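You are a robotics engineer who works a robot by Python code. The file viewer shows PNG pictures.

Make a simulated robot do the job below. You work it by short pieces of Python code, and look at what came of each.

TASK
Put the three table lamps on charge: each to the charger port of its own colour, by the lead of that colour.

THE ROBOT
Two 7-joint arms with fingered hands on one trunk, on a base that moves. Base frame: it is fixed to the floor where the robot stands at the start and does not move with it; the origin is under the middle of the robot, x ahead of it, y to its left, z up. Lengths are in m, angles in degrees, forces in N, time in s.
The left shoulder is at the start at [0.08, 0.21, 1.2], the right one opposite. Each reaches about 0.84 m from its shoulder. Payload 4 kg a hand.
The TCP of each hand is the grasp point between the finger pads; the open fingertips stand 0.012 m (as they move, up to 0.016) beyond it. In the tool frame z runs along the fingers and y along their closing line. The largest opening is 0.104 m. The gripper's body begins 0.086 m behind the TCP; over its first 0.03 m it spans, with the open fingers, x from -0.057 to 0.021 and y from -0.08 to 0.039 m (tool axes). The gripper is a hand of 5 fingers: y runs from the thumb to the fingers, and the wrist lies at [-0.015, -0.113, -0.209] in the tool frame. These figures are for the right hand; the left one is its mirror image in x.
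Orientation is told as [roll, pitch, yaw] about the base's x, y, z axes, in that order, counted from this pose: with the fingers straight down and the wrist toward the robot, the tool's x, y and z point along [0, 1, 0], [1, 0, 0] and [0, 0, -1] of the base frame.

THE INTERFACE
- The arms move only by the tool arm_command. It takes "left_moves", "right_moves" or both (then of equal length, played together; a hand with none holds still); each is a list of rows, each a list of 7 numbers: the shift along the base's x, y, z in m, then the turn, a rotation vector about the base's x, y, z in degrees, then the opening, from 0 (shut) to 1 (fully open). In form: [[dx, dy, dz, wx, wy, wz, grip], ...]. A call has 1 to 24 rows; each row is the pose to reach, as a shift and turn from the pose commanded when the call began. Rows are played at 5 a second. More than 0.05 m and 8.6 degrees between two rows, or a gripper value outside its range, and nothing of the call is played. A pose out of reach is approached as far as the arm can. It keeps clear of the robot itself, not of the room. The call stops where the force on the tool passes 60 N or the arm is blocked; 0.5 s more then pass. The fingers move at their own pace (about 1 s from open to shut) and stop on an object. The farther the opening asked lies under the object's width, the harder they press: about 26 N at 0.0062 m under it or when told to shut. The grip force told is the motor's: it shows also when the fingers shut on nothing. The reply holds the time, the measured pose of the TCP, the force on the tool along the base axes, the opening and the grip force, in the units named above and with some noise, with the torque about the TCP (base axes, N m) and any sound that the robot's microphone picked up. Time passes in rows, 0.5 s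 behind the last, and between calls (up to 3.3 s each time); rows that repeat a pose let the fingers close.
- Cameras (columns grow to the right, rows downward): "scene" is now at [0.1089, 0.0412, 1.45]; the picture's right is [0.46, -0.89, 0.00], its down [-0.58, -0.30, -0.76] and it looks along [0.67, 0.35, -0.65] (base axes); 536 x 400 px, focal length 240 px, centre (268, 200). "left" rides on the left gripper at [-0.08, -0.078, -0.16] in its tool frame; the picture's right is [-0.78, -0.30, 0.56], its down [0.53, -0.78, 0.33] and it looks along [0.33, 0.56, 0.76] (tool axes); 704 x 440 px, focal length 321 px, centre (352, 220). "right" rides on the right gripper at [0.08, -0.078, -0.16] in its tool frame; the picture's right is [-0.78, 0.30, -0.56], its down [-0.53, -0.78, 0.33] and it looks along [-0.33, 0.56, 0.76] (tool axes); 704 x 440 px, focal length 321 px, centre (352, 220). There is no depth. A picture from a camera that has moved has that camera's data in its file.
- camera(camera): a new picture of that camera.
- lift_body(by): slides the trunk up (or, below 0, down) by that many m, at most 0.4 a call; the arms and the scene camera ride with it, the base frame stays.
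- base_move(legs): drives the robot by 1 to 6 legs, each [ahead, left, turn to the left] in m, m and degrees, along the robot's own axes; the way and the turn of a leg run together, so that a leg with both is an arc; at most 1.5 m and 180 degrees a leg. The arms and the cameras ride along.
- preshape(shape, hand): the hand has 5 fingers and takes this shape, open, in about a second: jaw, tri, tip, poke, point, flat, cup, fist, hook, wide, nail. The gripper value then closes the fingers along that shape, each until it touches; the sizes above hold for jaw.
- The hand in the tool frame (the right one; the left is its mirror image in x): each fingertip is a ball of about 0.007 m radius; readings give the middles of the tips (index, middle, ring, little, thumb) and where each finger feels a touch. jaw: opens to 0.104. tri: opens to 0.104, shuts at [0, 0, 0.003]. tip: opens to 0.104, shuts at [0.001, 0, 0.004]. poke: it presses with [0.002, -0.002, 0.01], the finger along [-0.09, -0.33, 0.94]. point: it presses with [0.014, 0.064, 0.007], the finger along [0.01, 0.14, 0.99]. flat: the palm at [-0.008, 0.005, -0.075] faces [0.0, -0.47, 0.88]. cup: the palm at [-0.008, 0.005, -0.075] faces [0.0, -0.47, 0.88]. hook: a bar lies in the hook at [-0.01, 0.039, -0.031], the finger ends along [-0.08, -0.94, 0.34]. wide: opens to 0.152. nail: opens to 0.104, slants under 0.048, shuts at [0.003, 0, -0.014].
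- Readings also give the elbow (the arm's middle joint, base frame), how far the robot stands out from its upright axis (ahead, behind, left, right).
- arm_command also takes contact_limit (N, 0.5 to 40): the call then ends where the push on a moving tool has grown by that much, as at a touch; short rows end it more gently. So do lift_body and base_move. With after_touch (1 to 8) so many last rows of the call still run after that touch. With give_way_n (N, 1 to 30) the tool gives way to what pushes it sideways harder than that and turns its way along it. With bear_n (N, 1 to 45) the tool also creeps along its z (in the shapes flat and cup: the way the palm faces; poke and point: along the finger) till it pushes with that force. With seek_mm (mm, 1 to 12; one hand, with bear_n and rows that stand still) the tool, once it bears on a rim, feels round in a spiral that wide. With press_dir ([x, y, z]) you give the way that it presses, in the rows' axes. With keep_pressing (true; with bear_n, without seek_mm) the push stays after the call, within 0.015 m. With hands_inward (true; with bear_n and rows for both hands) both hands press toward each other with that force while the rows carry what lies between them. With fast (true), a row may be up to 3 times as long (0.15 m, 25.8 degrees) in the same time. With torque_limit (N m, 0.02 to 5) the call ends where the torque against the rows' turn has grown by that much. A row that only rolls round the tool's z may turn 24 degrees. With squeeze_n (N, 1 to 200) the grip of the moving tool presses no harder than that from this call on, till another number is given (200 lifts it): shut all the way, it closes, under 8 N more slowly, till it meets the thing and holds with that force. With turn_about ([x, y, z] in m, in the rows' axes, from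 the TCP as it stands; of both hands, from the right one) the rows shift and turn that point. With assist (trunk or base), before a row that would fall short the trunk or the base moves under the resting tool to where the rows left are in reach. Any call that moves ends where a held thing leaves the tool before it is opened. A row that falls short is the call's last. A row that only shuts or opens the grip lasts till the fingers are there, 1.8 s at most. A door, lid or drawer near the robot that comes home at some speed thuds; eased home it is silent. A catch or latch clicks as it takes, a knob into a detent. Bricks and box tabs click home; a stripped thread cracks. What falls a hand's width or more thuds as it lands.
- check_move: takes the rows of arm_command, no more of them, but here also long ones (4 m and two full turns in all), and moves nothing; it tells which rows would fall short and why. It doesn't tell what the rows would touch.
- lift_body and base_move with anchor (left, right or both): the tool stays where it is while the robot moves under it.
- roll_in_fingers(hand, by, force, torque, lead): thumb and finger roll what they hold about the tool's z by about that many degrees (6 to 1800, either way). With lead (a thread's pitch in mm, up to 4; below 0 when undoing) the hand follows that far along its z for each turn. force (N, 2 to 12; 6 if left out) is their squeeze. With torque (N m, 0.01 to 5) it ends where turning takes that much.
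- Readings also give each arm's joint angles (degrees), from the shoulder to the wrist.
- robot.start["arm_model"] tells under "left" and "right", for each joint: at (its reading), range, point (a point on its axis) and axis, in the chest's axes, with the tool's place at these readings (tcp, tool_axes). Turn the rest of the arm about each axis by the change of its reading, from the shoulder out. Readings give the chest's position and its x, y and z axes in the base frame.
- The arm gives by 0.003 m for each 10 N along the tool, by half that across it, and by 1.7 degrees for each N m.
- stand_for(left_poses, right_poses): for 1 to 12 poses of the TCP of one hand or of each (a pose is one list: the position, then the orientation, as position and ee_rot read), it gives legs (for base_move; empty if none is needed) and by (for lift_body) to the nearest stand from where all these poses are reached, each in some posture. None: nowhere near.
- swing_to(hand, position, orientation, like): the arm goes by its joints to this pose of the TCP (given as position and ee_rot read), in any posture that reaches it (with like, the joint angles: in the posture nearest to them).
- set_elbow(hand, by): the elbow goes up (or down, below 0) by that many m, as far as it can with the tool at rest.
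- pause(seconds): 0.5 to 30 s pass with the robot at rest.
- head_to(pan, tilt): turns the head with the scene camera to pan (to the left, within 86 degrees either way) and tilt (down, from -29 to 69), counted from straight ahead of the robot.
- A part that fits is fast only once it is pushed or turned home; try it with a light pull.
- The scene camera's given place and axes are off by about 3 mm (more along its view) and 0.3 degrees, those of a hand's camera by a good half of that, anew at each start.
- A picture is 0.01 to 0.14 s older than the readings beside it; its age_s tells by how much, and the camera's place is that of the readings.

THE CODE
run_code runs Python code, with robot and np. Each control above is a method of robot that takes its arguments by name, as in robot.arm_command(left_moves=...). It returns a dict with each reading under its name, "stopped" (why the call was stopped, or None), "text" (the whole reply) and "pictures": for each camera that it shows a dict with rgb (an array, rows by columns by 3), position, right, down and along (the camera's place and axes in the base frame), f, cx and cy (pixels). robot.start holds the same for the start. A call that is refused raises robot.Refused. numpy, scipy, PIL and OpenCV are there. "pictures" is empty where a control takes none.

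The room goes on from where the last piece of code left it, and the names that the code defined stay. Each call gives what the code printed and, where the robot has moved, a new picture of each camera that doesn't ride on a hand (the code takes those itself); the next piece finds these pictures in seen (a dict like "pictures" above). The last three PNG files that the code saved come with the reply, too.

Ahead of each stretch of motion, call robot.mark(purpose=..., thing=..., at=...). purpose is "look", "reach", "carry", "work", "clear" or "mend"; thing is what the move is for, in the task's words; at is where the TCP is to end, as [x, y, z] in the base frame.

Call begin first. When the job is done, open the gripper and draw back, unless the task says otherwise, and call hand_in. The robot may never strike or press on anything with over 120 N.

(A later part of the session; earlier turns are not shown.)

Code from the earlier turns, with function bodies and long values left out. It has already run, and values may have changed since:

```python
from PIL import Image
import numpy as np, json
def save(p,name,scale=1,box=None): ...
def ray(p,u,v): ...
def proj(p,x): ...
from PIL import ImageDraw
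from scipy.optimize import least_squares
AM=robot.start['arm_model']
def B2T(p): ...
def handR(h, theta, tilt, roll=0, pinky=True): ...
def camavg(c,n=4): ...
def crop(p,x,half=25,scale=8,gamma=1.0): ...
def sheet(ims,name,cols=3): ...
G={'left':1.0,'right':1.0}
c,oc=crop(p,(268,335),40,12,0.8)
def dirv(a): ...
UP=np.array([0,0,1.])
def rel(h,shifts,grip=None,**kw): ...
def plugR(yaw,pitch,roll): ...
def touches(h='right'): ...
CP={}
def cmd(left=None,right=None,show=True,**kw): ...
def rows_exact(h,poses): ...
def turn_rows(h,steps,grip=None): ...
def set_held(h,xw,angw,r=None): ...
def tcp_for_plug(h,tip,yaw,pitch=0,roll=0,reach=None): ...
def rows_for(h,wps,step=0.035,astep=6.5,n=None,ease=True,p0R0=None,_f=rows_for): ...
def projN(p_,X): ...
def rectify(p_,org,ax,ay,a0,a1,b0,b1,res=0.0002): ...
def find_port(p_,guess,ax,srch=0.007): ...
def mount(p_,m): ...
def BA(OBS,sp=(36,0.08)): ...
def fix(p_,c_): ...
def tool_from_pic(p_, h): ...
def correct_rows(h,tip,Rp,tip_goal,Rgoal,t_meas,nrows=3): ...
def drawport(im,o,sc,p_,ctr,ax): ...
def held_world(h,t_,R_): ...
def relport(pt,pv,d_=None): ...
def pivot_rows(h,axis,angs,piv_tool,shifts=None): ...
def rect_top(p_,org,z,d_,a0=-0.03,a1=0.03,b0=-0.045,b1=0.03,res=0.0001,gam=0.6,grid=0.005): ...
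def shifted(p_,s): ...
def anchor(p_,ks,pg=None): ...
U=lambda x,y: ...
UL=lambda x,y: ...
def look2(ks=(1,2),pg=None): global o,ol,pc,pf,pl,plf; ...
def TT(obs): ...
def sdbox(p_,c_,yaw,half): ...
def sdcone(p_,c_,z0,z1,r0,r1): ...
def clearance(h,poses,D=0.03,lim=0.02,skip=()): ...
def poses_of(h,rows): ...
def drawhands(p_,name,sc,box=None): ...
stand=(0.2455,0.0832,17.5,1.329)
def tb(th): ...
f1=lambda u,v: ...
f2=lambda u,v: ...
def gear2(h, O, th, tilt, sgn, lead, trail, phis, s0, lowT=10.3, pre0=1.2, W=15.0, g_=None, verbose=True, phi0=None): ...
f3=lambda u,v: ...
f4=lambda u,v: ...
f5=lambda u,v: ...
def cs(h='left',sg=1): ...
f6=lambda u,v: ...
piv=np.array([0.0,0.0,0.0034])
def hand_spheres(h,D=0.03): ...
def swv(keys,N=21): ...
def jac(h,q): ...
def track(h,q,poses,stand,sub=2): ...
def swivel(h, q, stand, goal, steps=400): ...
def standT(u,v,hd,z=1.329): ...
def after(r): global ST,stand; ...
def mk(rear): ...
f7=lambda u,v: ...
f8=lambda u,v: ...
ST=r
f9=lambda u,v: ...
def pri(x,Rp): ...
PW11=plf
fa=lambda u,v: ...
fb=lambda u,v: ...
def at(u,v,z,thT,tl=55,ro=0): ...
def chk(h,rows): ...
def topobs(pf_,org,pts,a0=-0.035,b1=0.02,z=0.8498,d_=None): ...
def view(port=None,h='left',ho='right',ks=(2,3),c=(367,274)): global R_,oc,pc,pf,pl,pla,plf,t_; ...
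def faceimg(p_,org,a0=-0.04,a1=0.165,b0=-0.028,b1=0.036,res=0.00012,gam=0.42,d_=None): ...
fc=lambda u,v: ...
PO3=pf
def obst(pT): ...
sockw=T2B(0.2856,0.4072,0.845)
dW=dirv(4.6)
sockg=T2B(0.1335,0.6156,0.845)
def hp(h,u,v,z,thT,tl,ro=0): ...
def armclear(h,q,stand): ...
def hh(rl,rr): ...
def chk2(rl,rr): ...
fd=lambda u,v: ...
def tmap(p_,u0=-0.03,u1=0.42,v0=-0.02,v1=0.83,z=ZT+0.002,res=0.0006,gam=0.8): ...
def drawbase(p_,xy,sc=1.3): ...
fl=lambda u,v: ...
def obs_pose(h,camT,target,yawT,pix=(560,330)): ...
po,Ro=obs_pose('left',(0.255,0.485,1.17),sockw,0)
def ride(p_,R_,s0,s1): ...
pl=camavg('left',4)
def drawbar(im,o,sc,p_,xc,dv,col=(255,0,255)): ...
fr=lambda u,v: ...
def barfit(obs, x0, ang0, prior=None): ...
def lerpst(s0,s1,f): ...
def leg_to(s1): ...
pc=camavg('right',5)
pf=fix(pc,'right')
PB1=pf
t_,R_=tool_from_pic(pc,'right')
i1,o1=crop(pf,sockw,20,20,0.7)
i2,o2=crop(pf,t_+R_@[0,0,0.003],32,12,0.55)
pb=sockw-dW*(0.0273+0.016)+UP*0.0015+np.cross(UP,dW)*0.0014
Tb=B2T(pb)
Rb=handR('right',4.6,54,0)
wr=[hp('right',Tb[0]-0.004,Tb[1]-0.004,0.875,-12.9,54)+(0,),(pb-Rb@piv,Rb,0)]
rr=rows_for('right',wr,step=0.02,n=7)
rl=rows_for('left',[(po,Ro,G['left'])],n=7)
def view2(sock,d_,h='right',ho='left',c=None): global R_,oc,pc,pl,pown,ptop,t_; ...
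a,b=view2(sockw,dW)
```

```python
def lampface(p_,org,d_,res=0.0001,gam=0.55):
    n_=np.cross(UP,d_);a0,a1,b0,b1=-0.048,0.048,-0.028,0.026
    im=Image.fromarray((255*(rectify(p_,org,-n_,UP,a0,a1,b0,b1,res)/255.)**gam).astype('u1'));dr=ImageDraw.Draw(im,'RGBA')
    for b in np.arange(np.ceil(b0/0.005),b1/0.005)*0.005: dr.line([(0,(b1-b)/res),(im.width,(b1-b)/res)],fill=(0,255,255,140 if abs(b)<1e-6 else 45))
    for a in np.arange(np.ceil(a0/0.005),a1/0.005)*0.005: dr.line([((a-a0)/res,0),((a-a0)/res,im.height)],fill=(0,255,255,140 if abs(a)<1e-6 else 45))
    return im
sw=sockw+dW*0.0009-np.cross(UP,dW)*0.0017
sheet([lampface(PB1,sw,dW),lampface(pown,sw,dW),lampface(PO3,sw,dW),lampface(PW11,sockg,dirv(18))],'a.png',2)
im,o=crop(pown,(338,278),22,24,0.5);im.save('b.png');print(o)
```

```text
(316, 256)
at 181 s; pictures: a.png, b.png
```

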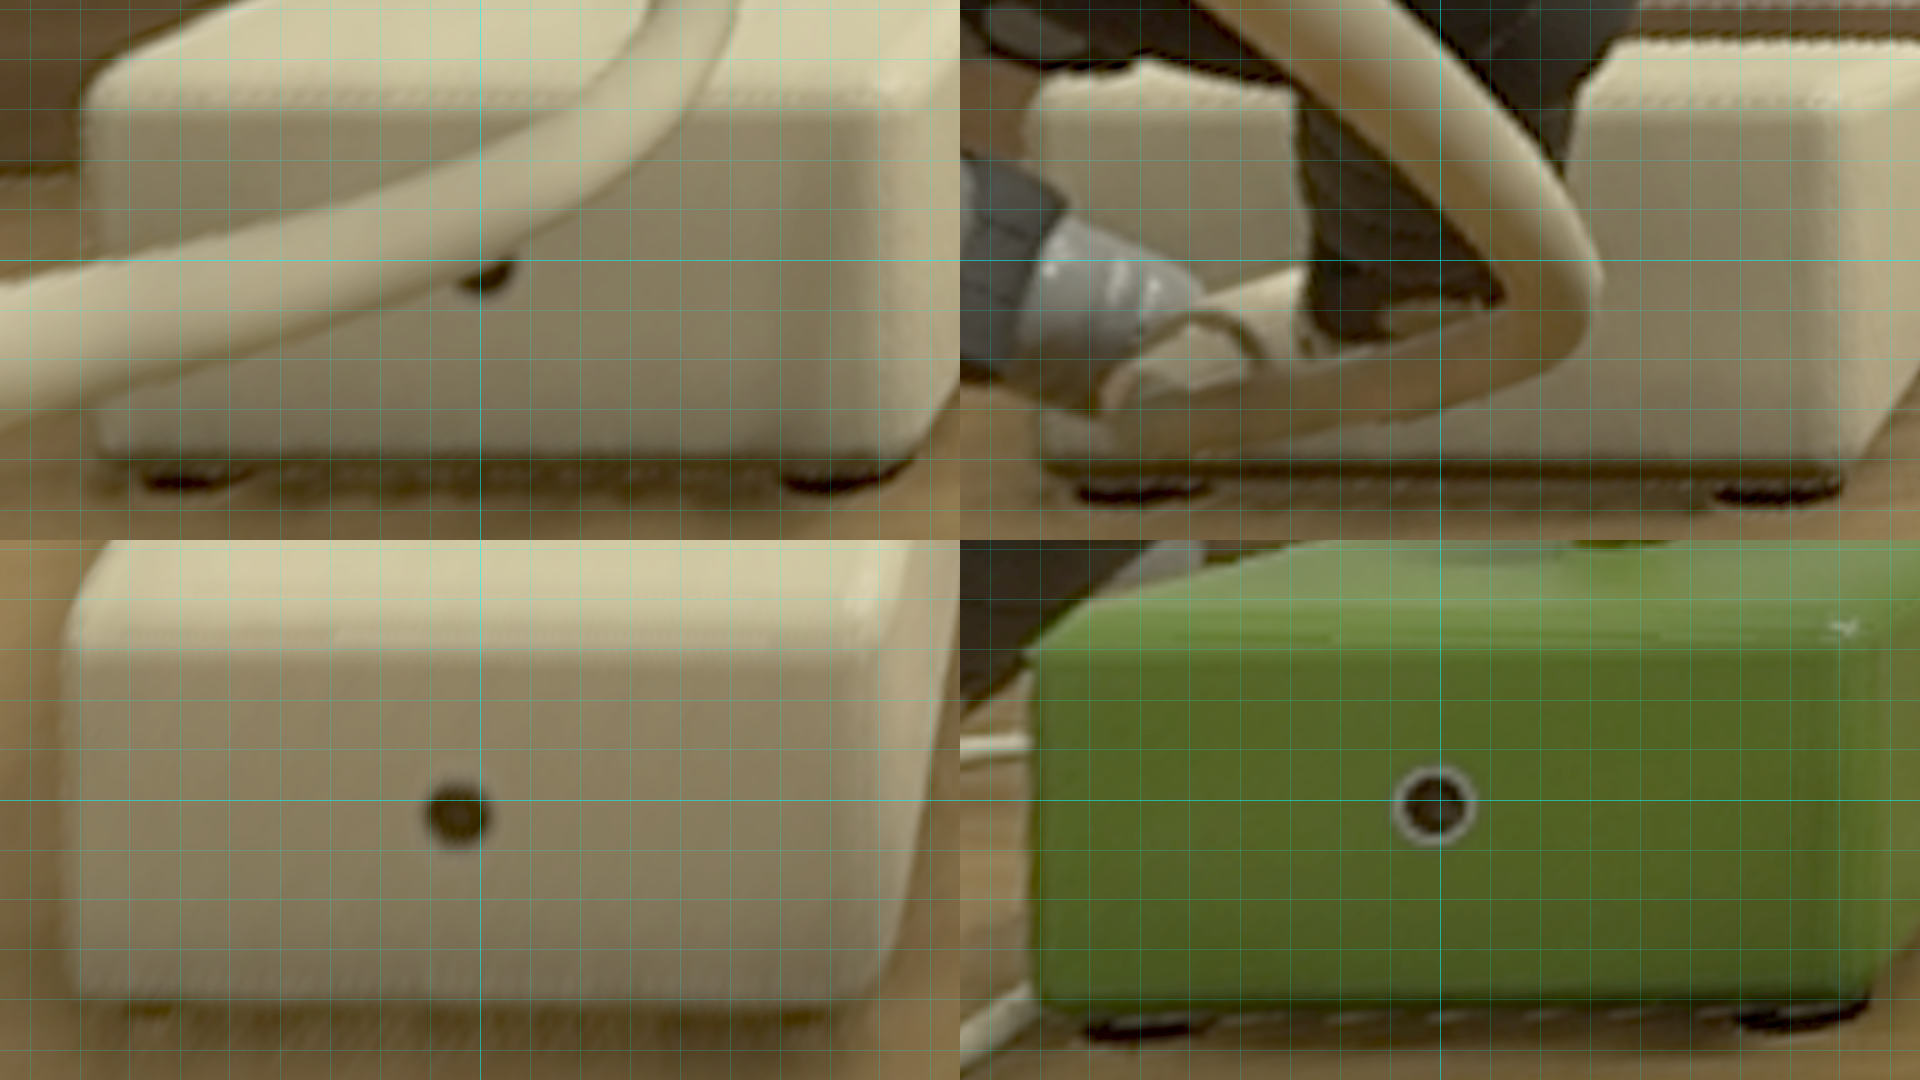

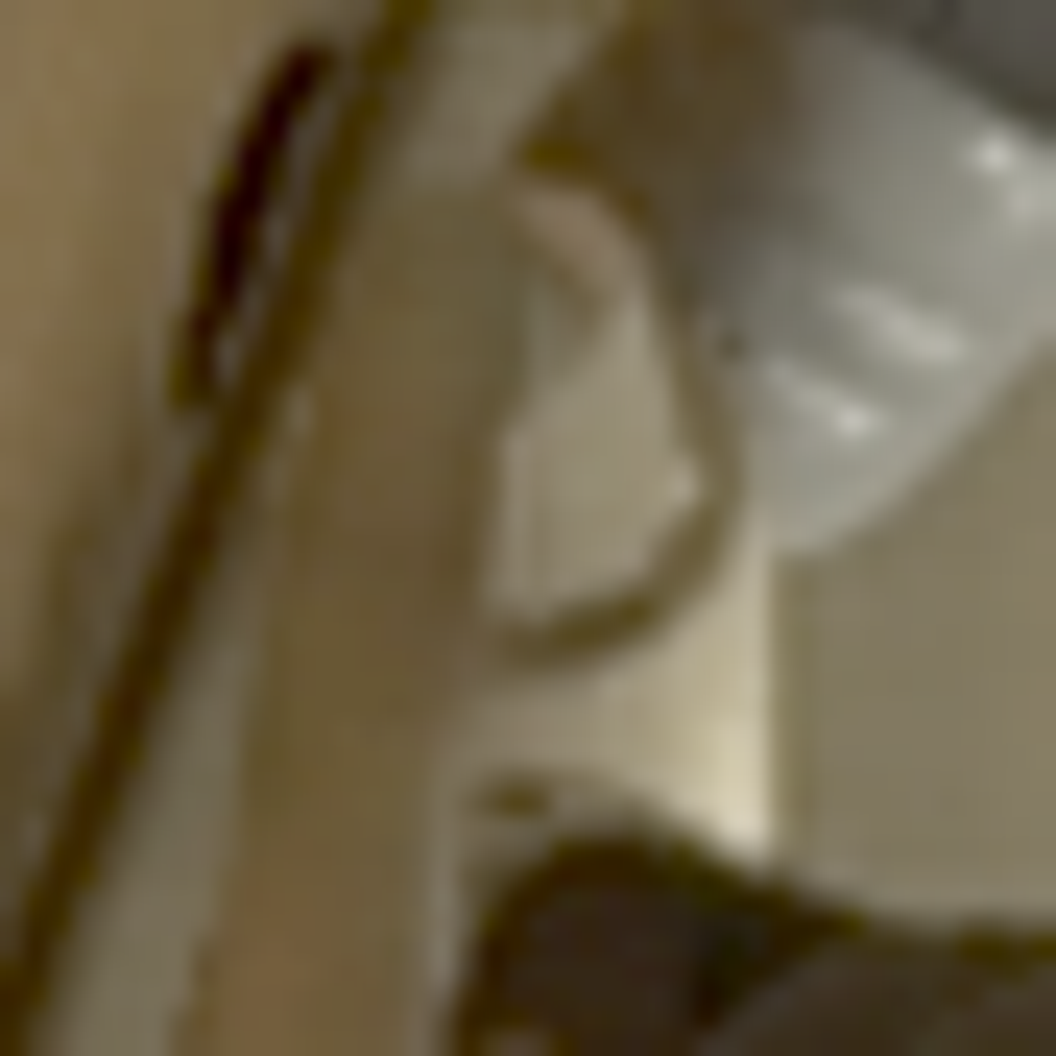

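```python
def barfit2(pts,sil,x0,ang0,prior=None,Rb=0.0059):
    def f(x):
        dv=plugR(x[3],x[4],0)[:,0];r=[proj(p_,x[:3]+dv*s)-np.array(uv) for p_,s,uv in pts]
        for p_,uv in sil:
            o_,d=ray(p_,*uv);nn=np.cross(d,dv);nn/=np.linalg.norm(nn);r.append([(abs((x[:3]-o_)@nn)-Rb)/np.linalg.norm(x[:3]-o_)*p_['f']])
        if prior is not None: r.append(prior(x,dv))
        return np.concatenate(r)
    o=least_squares(f,np.r_[x0,ang0],x_scale=[1e-3]*3+[1]*2);return o.x[:3],o.x[3:],o.fun.round(1)
def tp(org,d_,x,y): return tuple(proj(ptop,org-np.cross(UP,d_)*(-0.05+x*1e-4)+d_*(0.03-y*1e-4)))
nW=np.cross(UP,dW);pa=shifted(pown,-nW*0.0012+UP*0.0010)
fo=lambda u,v:(316+u/24,256+v/24)
pts=[(pa,-0.0143,fo(538,465)),(pa,-0.0223,fo(510,270)),(ptop,0.0143,tp(sockw,dW,527,537)),(ptop,0.0226,tp(sockw,dW,528,455))]
sil=[(pa,fo(770,570)),(pa,fo(772,845)),(ptop,tp(sockw,dW,587,548)),(ptop,tp(sockw,dW,585,660))]
xb,ab,res=barfit2(pts,sil,sw-dW*0.039,[4.6,0]);dv=plugR(*ab,0)[:,0];tip=xb+dv*0.0226
print('centre',relport(xb,sw,dW),'tip',relport(tip,sw,dW),ab.round(1),res)
im,o=crop(pa,(338,278),22,22,0.5);drawbar(im,o,22,pa,xb,dv).save('b.png')
```

```text
centre [-38.8   -0.96  -1.01] tip [-16.21  -1.43  -1.1 ] [ 3.4 -0.2] [-0.5 -0.8  0.3  0.6  0.  -0.   0.1 -0.1 -0.1 -0.1 -0.   0. ]
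at 181 s; pictures: b.png
```

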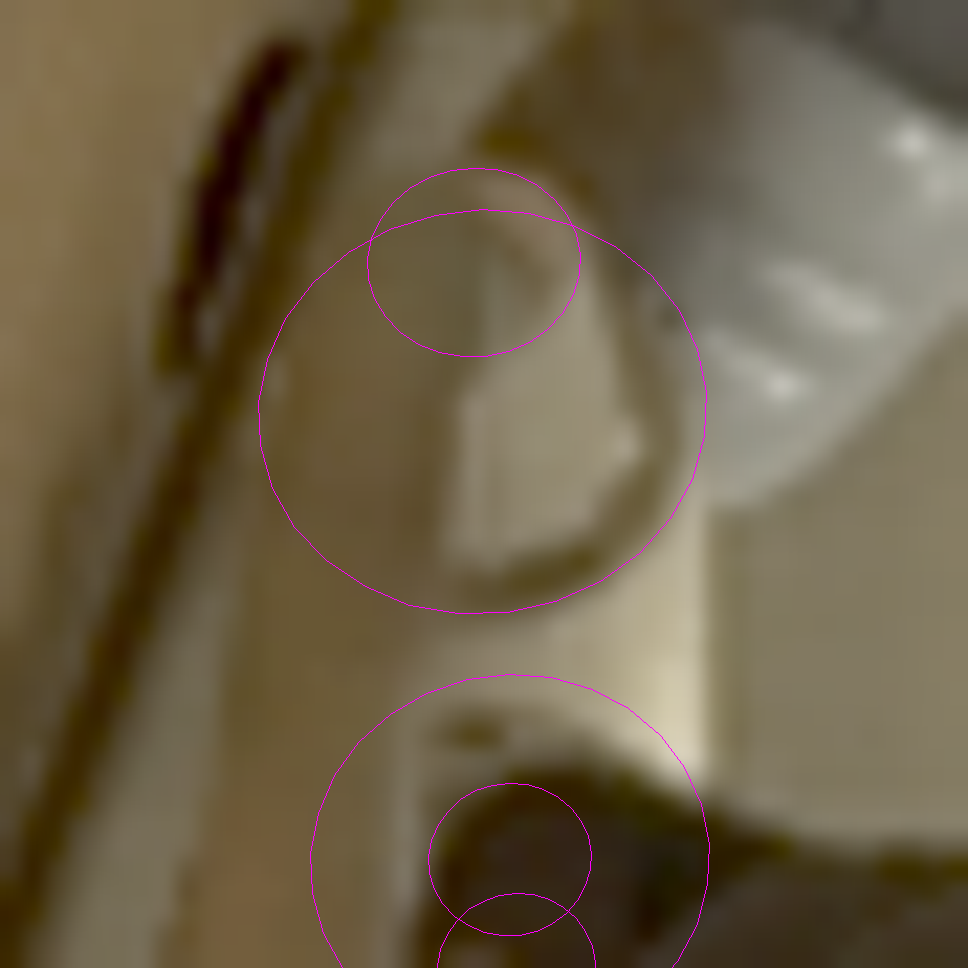

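```python
tm=t_-nW*0.0012+UP*0.0010
rows=correct_rows('right',tip,plugR(*ab,0),sw-dW*0.002,plugR(4.4,0,0),tm,4)
r=cmd(right=rows,squeeze_n=7)
```

```text
t 182.8 stopped: None {}
  right [0.8008, 0.4098, 0.8517] [-54.2, 0.1, 95.7] F [0.1, 0.4, -1.0] T [0.02, 0.01, 0.01] w 0.0055 gf 3.2
     q [100.3, -22.0, -109.8, 65.8, -24.1, -12.5, -63.5] elbowT [-0.178  0.185  1.049] tips [0.0014, 0.0091, 0.0039] [-0.0001, -0.0135, 0.0031]
   >> right_touch: [[0.0019, 0.0046, 0.0038], -, -, -, [0.001, -0.007, 0.0038]]
   >> right joints allow a turn about the tool's z of: [60.0, -30.0]
at 183 s; pictures: scene
```

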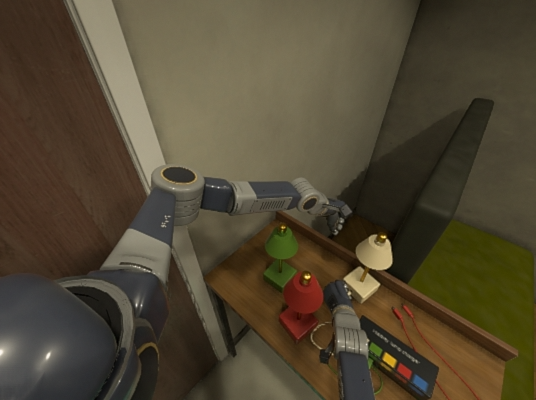

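```python
def view3(sock,d_,h='right',ho='left',c=(338,278)):
    global pown,ptop,t_,R_,oc
    a=camavg(h,5);b=camavg(ho,5);pown=fix(a,h);ptop=fix(b,ho);t_,R_=tool_from_pic(a,h)
    i1=rect_top(ptop,sock,sock[2],d_,a0=-0.024,a1=0.024,b0=-0.04,b1=0.012,res=0.00005,gam=0.7)
    im,oc=crop(pown,c,22,24,0.5);print(oc)
    sheet([i1,im],'a.png');lampface(pown,sock,d_).save('b.png')
def tq(org,d_,x,y): return tuple(proj(ptop,org-np.cross(UP,d_)*(-0.024+x*5e-5)+d_*(0.012-y*5e-5)))
view3(sw,dW)
```

```text
(316, 256)
at 183 s; pictures: b.png
```

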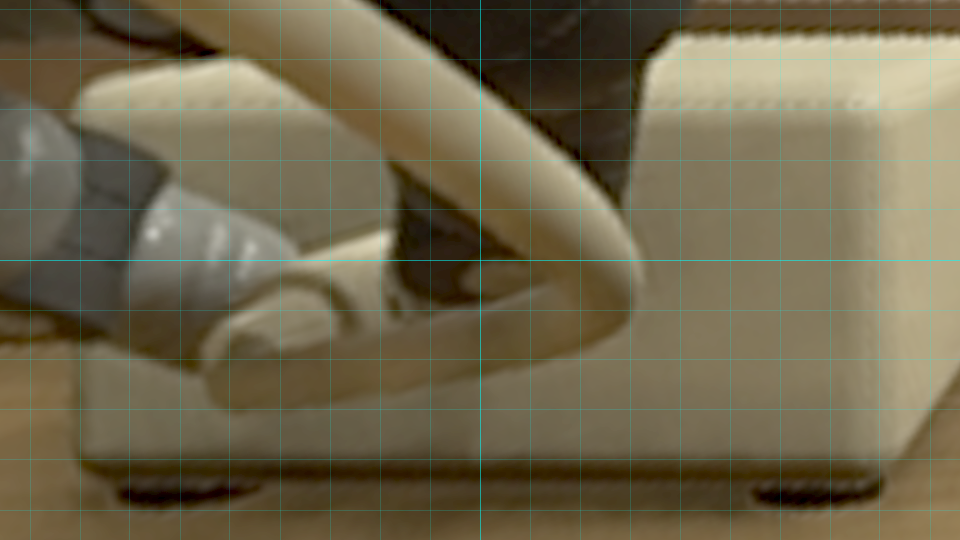

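```python
Image.open('a.png').save('top1.png')
```

```text
at 183 s; pictures: none, as the robot has not moved
```

```python
import os;im=Image.open('a.png');print(im.size,os.path.getsize('a.png'))
im.crop((0,0,960,1040)).save('top1.png');im.crop((1056,0,2112,1056)).save('own1.png')
```

```text
(2112, 1056) 789225
at 183 s; pictures: top1.png, own1.png
```

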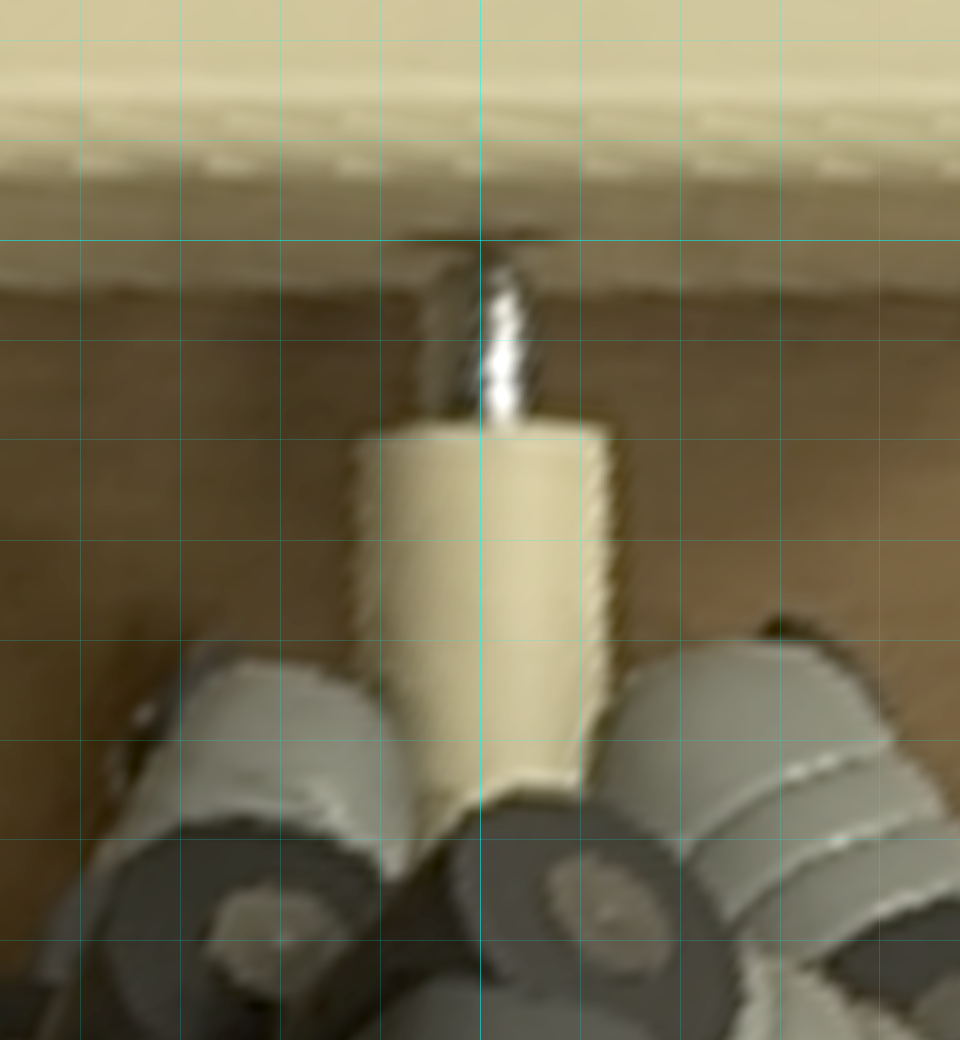

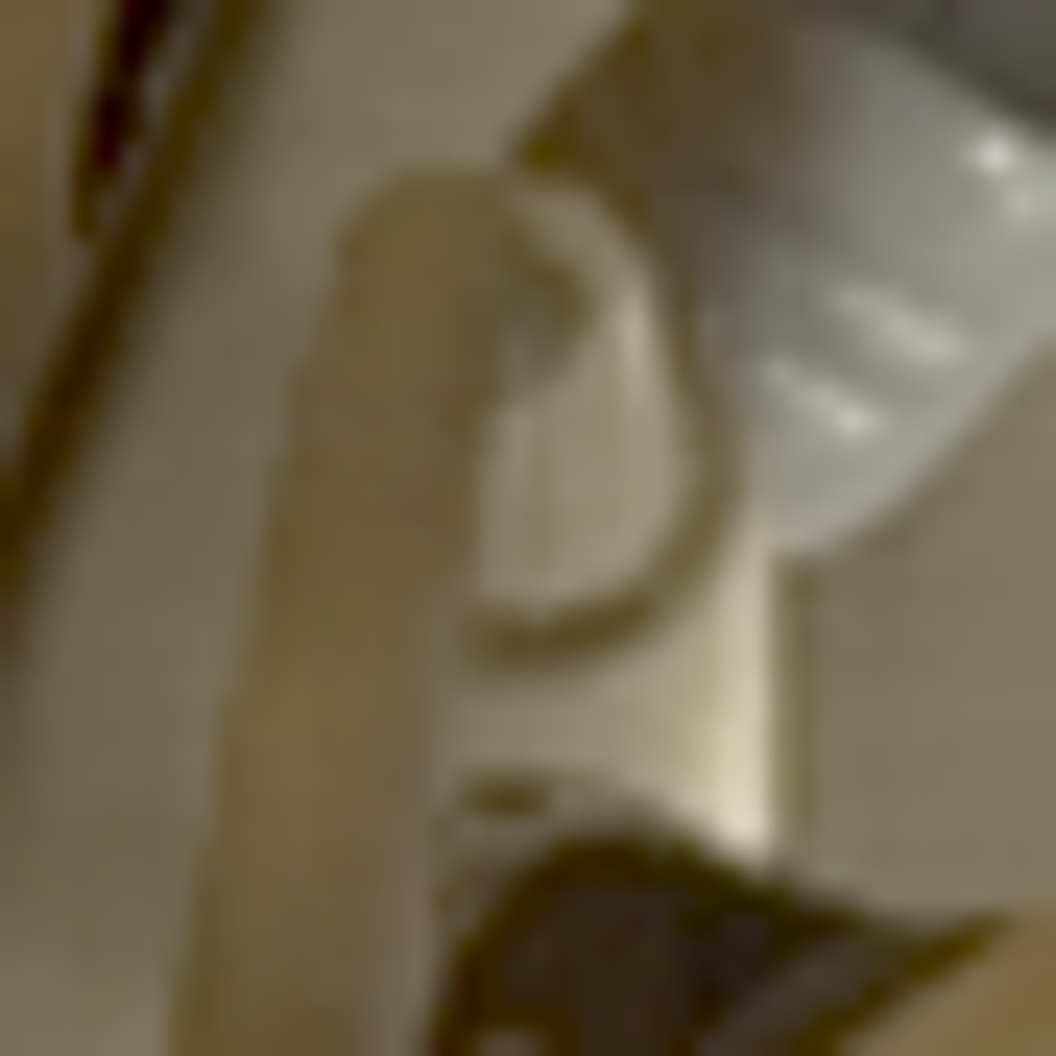

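```python
pa=shifted(pown,-nW*0.0011+UP*0.0012)
pts=[(pa,-0.0143,fo(538,465)),(pa,-0.0223,fo(510,270)),(ptop,0.0143,tq(sw,dW,484,430)),(ptop,0.0226,tq(sw,dW,482,262))]
sil=[(pa,fo(772,570)),(pa,fo(772,845))]
xb,ab,res=barfit2(pts,sil,sw-dW*0.024,[4.6,0],prior=lambda x,dv:[(x[3]-4.5)]);dv=plugR(*ab,0)[:,0];tip=xb+dv*0.0226
print('centre',relport(xb,sw,dW),'tip',relport(tip,sw,dW),ab.round(1),res)
print(t_,CP['right'][0])
```

```text
centre [-23.87   0.09   0.92] tip [-1.27  0.    0.8 ] [ 4.4 -0.3] [-0.5 -0.8  0.3  0.7 -0.1 -0.   0.1  0.  -0.  -0.2 -0.1]
[0.80130943 0.4097014  0.85031227] [0.79996334 0.4109644  0.84948103]
at 183 s; pictures: none, as the robot has not moved
```

```python
robot.mark(purpose='work',thing="white lead's round plug into the white lamp",at=[float(x) for x in t_+dW*0.009])
dn=-UP*0.0008
r=rel('right',[dn,dn+dW*0.001,dn+dW*0.0025,dn+dW*0.004,dn+dW*0.0055,dn+dW*0.007],contact_limit=3.5,squeeze_n=9)
def view3(sock,d_,h='right',ho='left',c=(338,278)):
    global pown,ptop,t_,R_,oc
    a=camavg(h,5);b=camavg(ho,5);pown=fix(a,h);ptop=fix(b,ho);t_,R_=tool_from_pic(a,h)
    rect_top(ptop,sock,sock[2],d_,a0=-0.024,a1=0.024,b0=-0.04,b1=0.012,res=0.00005,gam=0.7).save('a.png')
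    im,oc=crop(pown,c,22,24,0.5);print(oc);im.save('b.png');lampface(pown,sock,d_).save('c.png')
```

```text
t 185.0 stopped: stopped in row 6 (right hand): the force on the tool changed by as much as was asked; the commanded pose now lies on the row's line, as far along as the tool got {}
  right [0.805, 0.4117, 0.851] [-54.0, 0.0, 95.7] F [-2.2, 0.7, 0.2] T [0.03, 0.0, 0.02] w 0.0041 gf 9.4
     q [102.5, -22.0, -111.8, 65.1, -22.9, -12.5, -64.4] elbowT [-0.176  0.186  1.048] tips [0.0007, 0.0093, 0.0048] [0.0009, -0.0121, 0.0034]
   >> right_touch: [[0.0007, 0.0046, 0.0054], -, -, -, [0.002, -0.0068, 0.0045]]
   >> right joints allow a turn about the tool's z of: [60.0, -30.0]
   >> stopped in row 6 (right hand): the force on the tool changed by as much as was asked; the commanded pose now lies on the row's line, as far along as the tool got
at 185 s; pictures: scene
```

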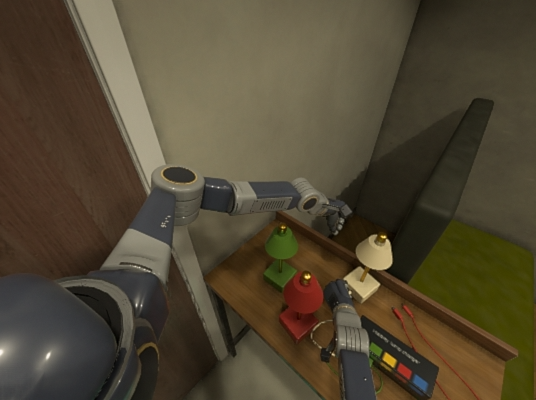

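```python
view3(sw,dW)
```

```text
(316, 256)
at 185 s; pictures: a.png, b.png, c.png
```

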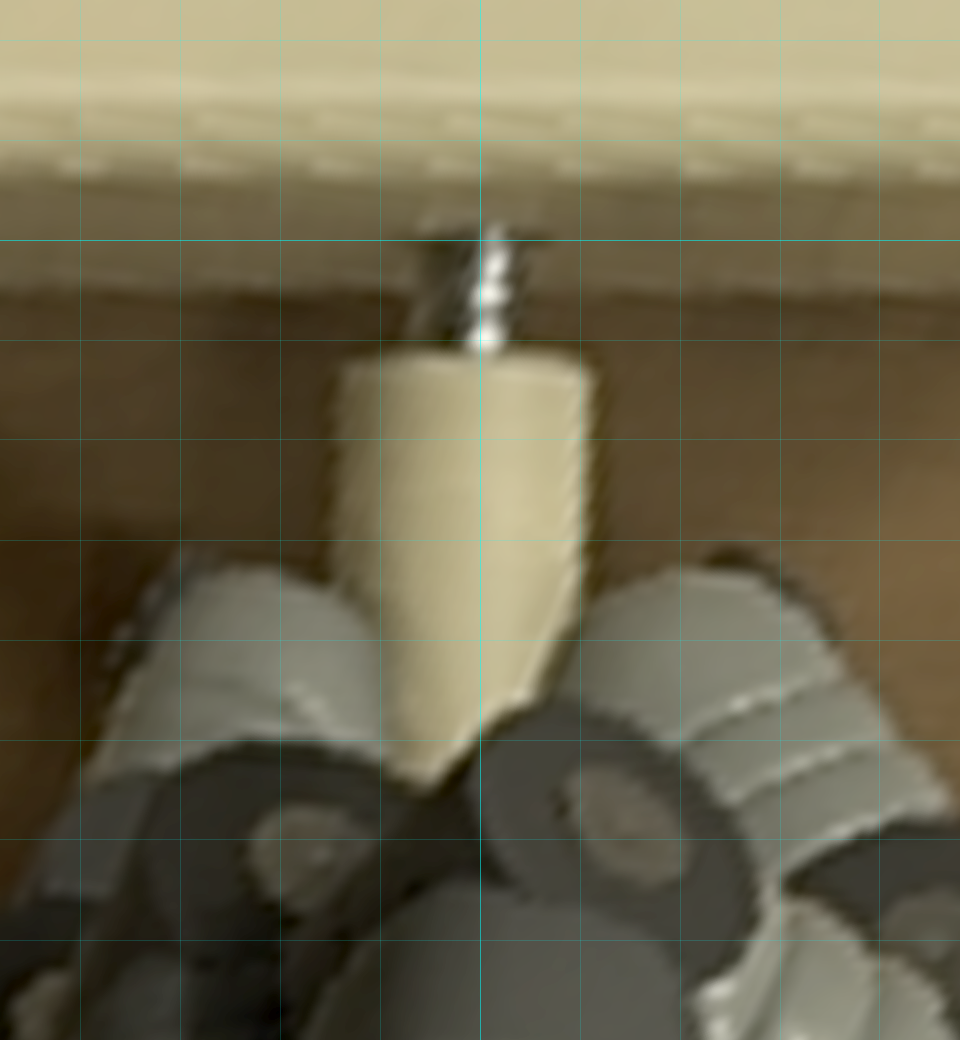

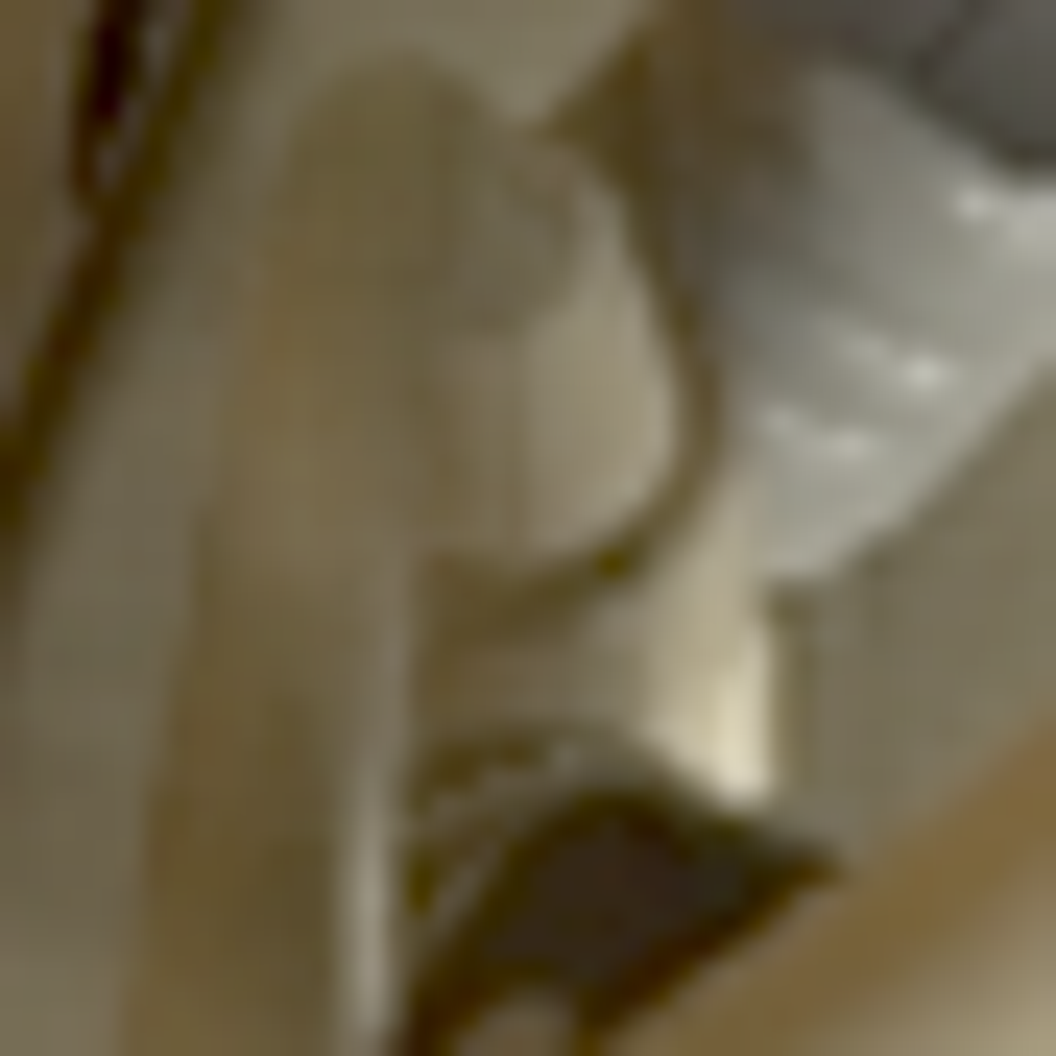

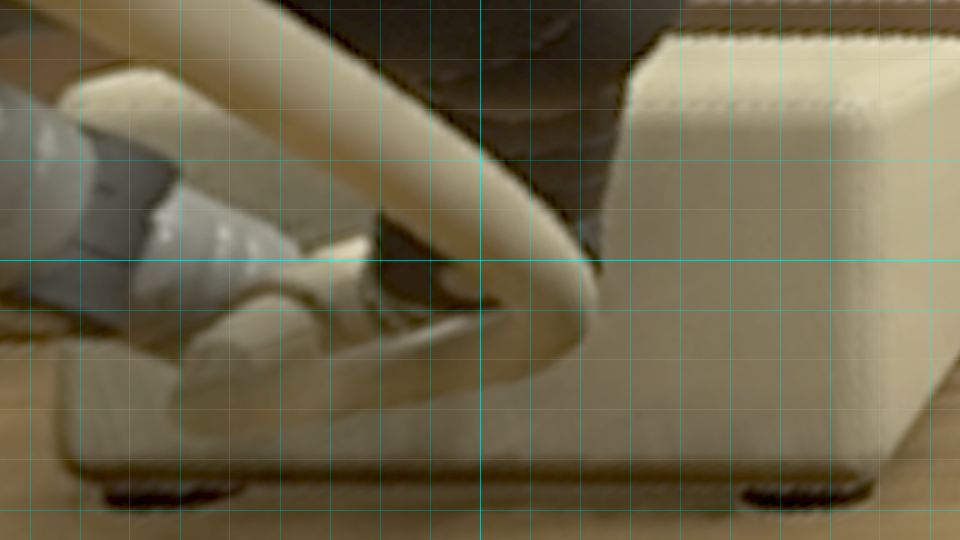

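```python
sd=-nW*0.001+UP*0.0003
r=rel('right',[sd*0.6+dW*0.001,sd+dW*0.003,sd+dW*0.005,sd+dW*0.007,sd+dW*0.009,sd+dW*0.0105,sd+dW*0.0115],contact_limit=12,squeeze_n=16)
```

```text
t 186.8 stopped: None {'heard': 'snap'}
  right [0.8133, 0.4116, 0.8516] [-54.0, 0.1, 95.8] F [-8.0, -1.6, 1.8] T [-0.05, 0.02, -0.04] w 0.0049 gf 15.9
     q [105.9, -22.5, -113.7, 64.1, -17.6, -12.7, -70.4] elbowT [-0.168  0.191  1.047] tips [0.0012, 0.0081, 0.0039] [0.0009, -0.0121, 0.0034]
   >> right_touch: [[0.0022, 0.0042, 0.0053], -, -, -, [0.0034, -0.0073, 0.0035]]
   >> right joints allow a turn about the tool's z of: [50.0, 0.0]
   >> heard: snap
at 187 s; pictures: scene
```

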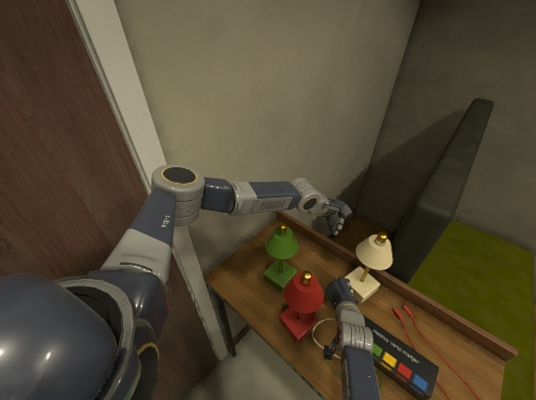

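```python
b=camavg('left',5);ptop=fix(b,'left');rect_top(ptop,sw,sw[2],dW,a0=-0.05,a1=0.05,b0=-0.04,b1=0.03,res=0.0001,gam=0.75).save('a.png')
```

```text
at 187 s; pictures: a.png
```

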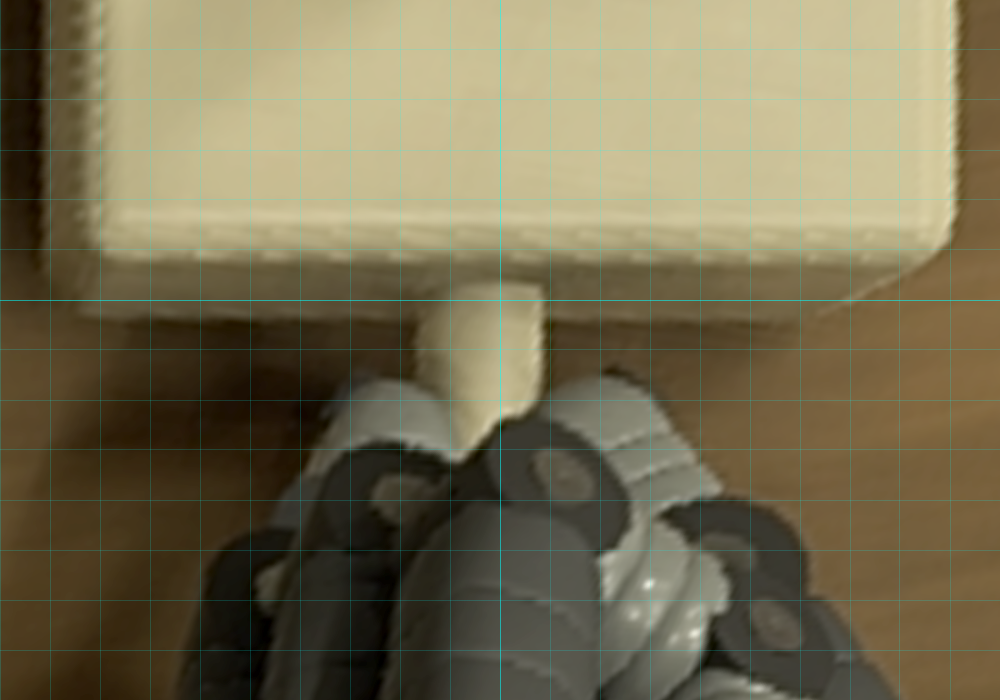

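```python
import inspect
ps=camavg('scene',4);pl=camavg('left',4);pr=camavg('right',4)
Image.fromarray(ps['rgb']).resize((1340,1000),Image.LANCZOS).save('a.png')
Image.fromarray(pl['rgb']).resize((1408,880),Image.LANCZOS).save('b.png')
Image.fromarray(pr['rgb']).resize((1408,880),Image.LANCZOS).save('c.png')
```

```text
at 187 s; pictures: a.png, b.png, c.png
```

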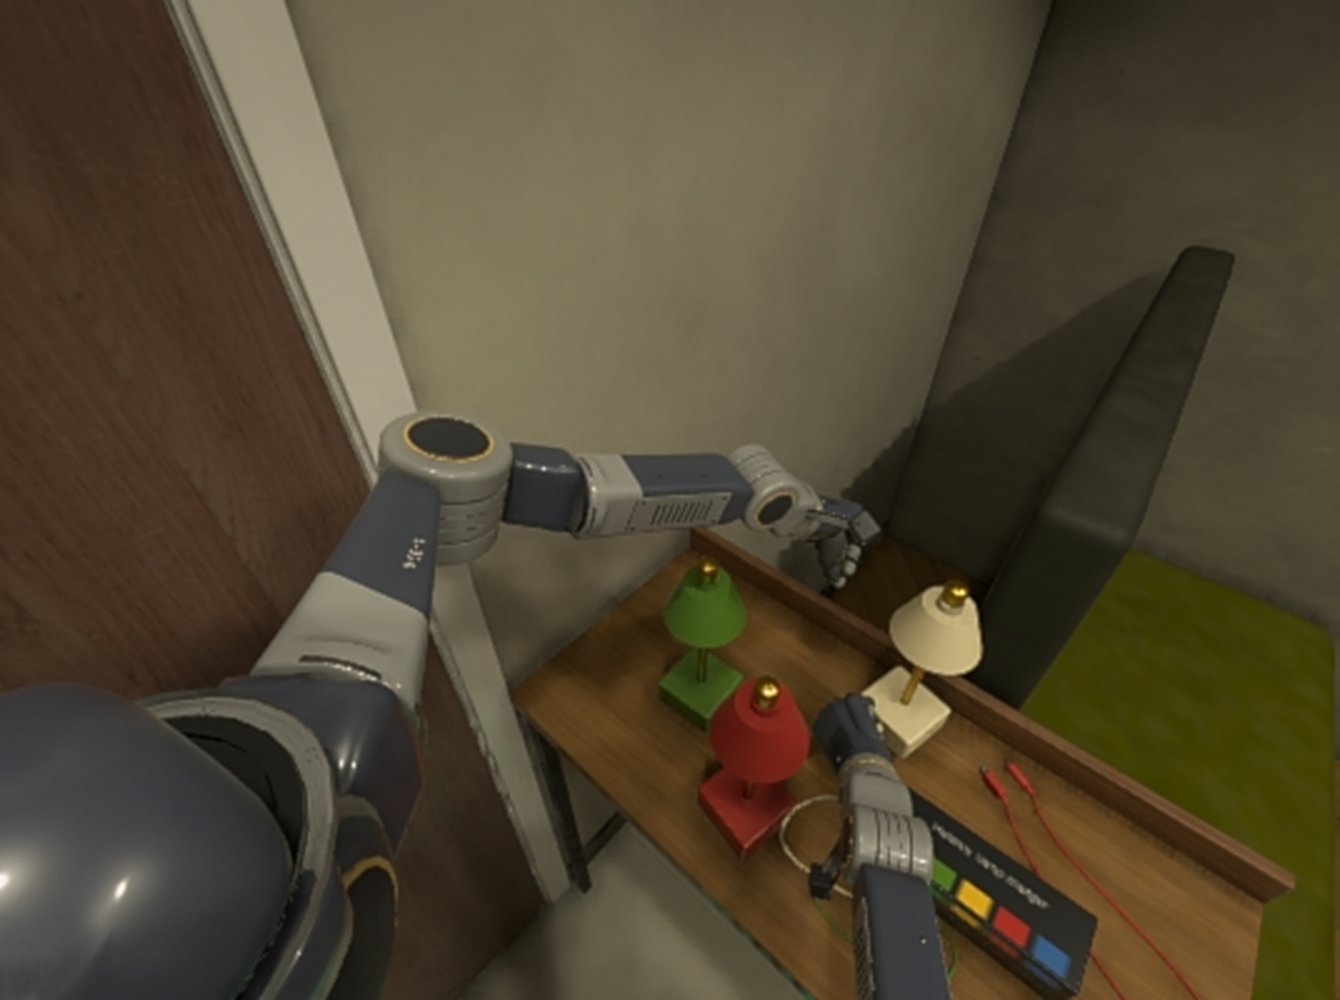

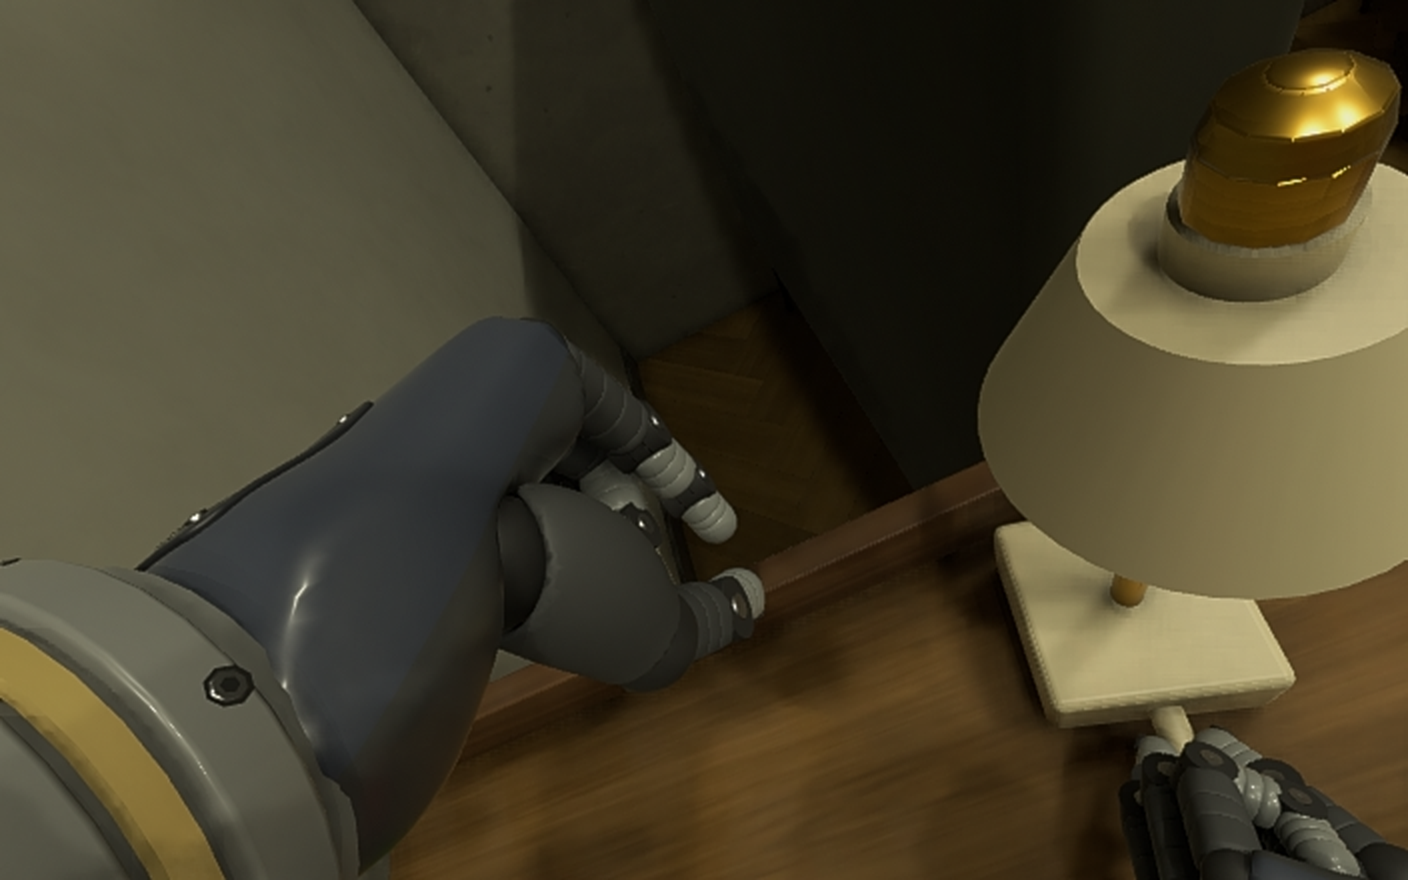

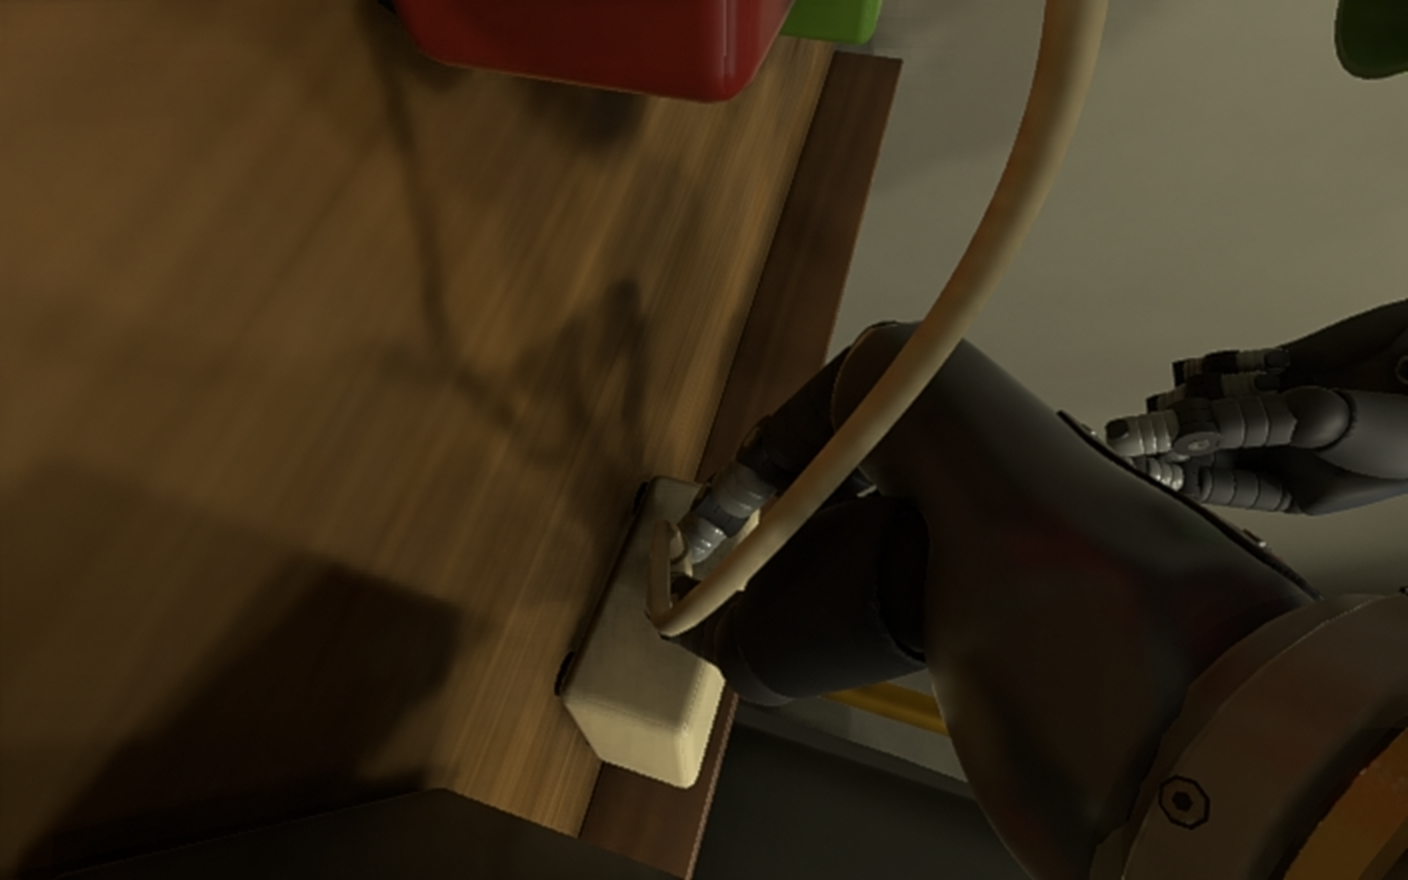

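```python
robot.mark(purpose='work',thing='white lead plug in the white lamp (light pull)',at=list(map(float,CP['right'][0]-dW*0.006)))
pb=camavg('left',4)
r=rel('right',[-dW*s for s in (0.002,0.004,0.0055,0.006,0.006,0.006)],squeeze_n=6)
```

```text
t 188.3 stopped: None {}
  right [0.812, 0.4103, 0.8507] [-54.1, -0.1, 95.7] F [1.2, 1.1, 1.3] T [-0.01, -0.02, 0.02] w 0.005 gf 6.1
     q [103.8, -22.4, -111.7, 64.7, -18.8, -12.2, -69.5] elbowT [-0.176  0.192  1.047] tips [0.0013, 0.0093, 0.0043] [0.0, -0.0114, 0.0022]
   >> left_mean force: [0.07, 0.5, -0.07]
   >> right_mean force: [1.83, 1.7, 1.16]
   >> right_touch: [[0.0019, 0.0053, 0.0051], -, -, -, [0.0016, -0.0059, 0.0039]]
   >> right joints allow a turn about the tool's z of: [50.0, -20.0]
at 188 s; pictures: scene
```

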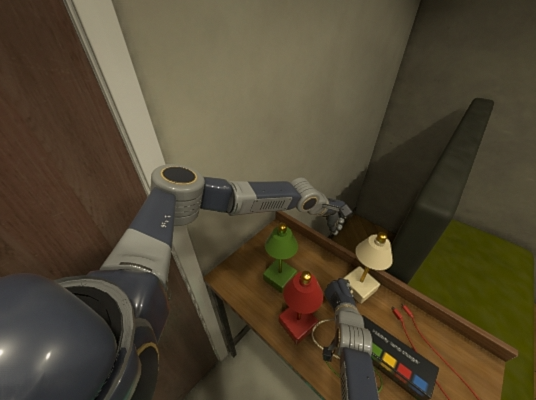

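```python
pa=camavg('left',4)
i1=rect_top(fix(pb,'left'),sw,sw[2],dW,a0=-0.024,a1=0.024,b0=-0.04,b1=0.012,res=0.00008,gam=0.7)
i2=rect_top(fix(pa,'left'),sw,sw[2],dW,a0=-0.024,a1=0.024,b0=-0.04,b1=0.012,res=0.00008,gam=0.7)
sheet([i1,i2],'a.png')
ps=camavg('scene',6);save(ps,'b.png',5,(270,250,440,400))
print(AM['right']['range'],AM['left']['range'])
```

```text
[[-107.0, 107.0], [-66.0, 124.0], [-147.0, 147.0], [2.0, 147.0], [-164.0, 164.0], [-115.0, 115.0], [-172.0, 172.0]] [[-107.0, 107.0], [-66.0, 124.0], [-147.0, 147.0], [2.0, 147.0], [-164.0, 164.0], [-115.0, 115.0], [-172.0, 172.0]]
at 188 s; pictures: a.png, b.png
```

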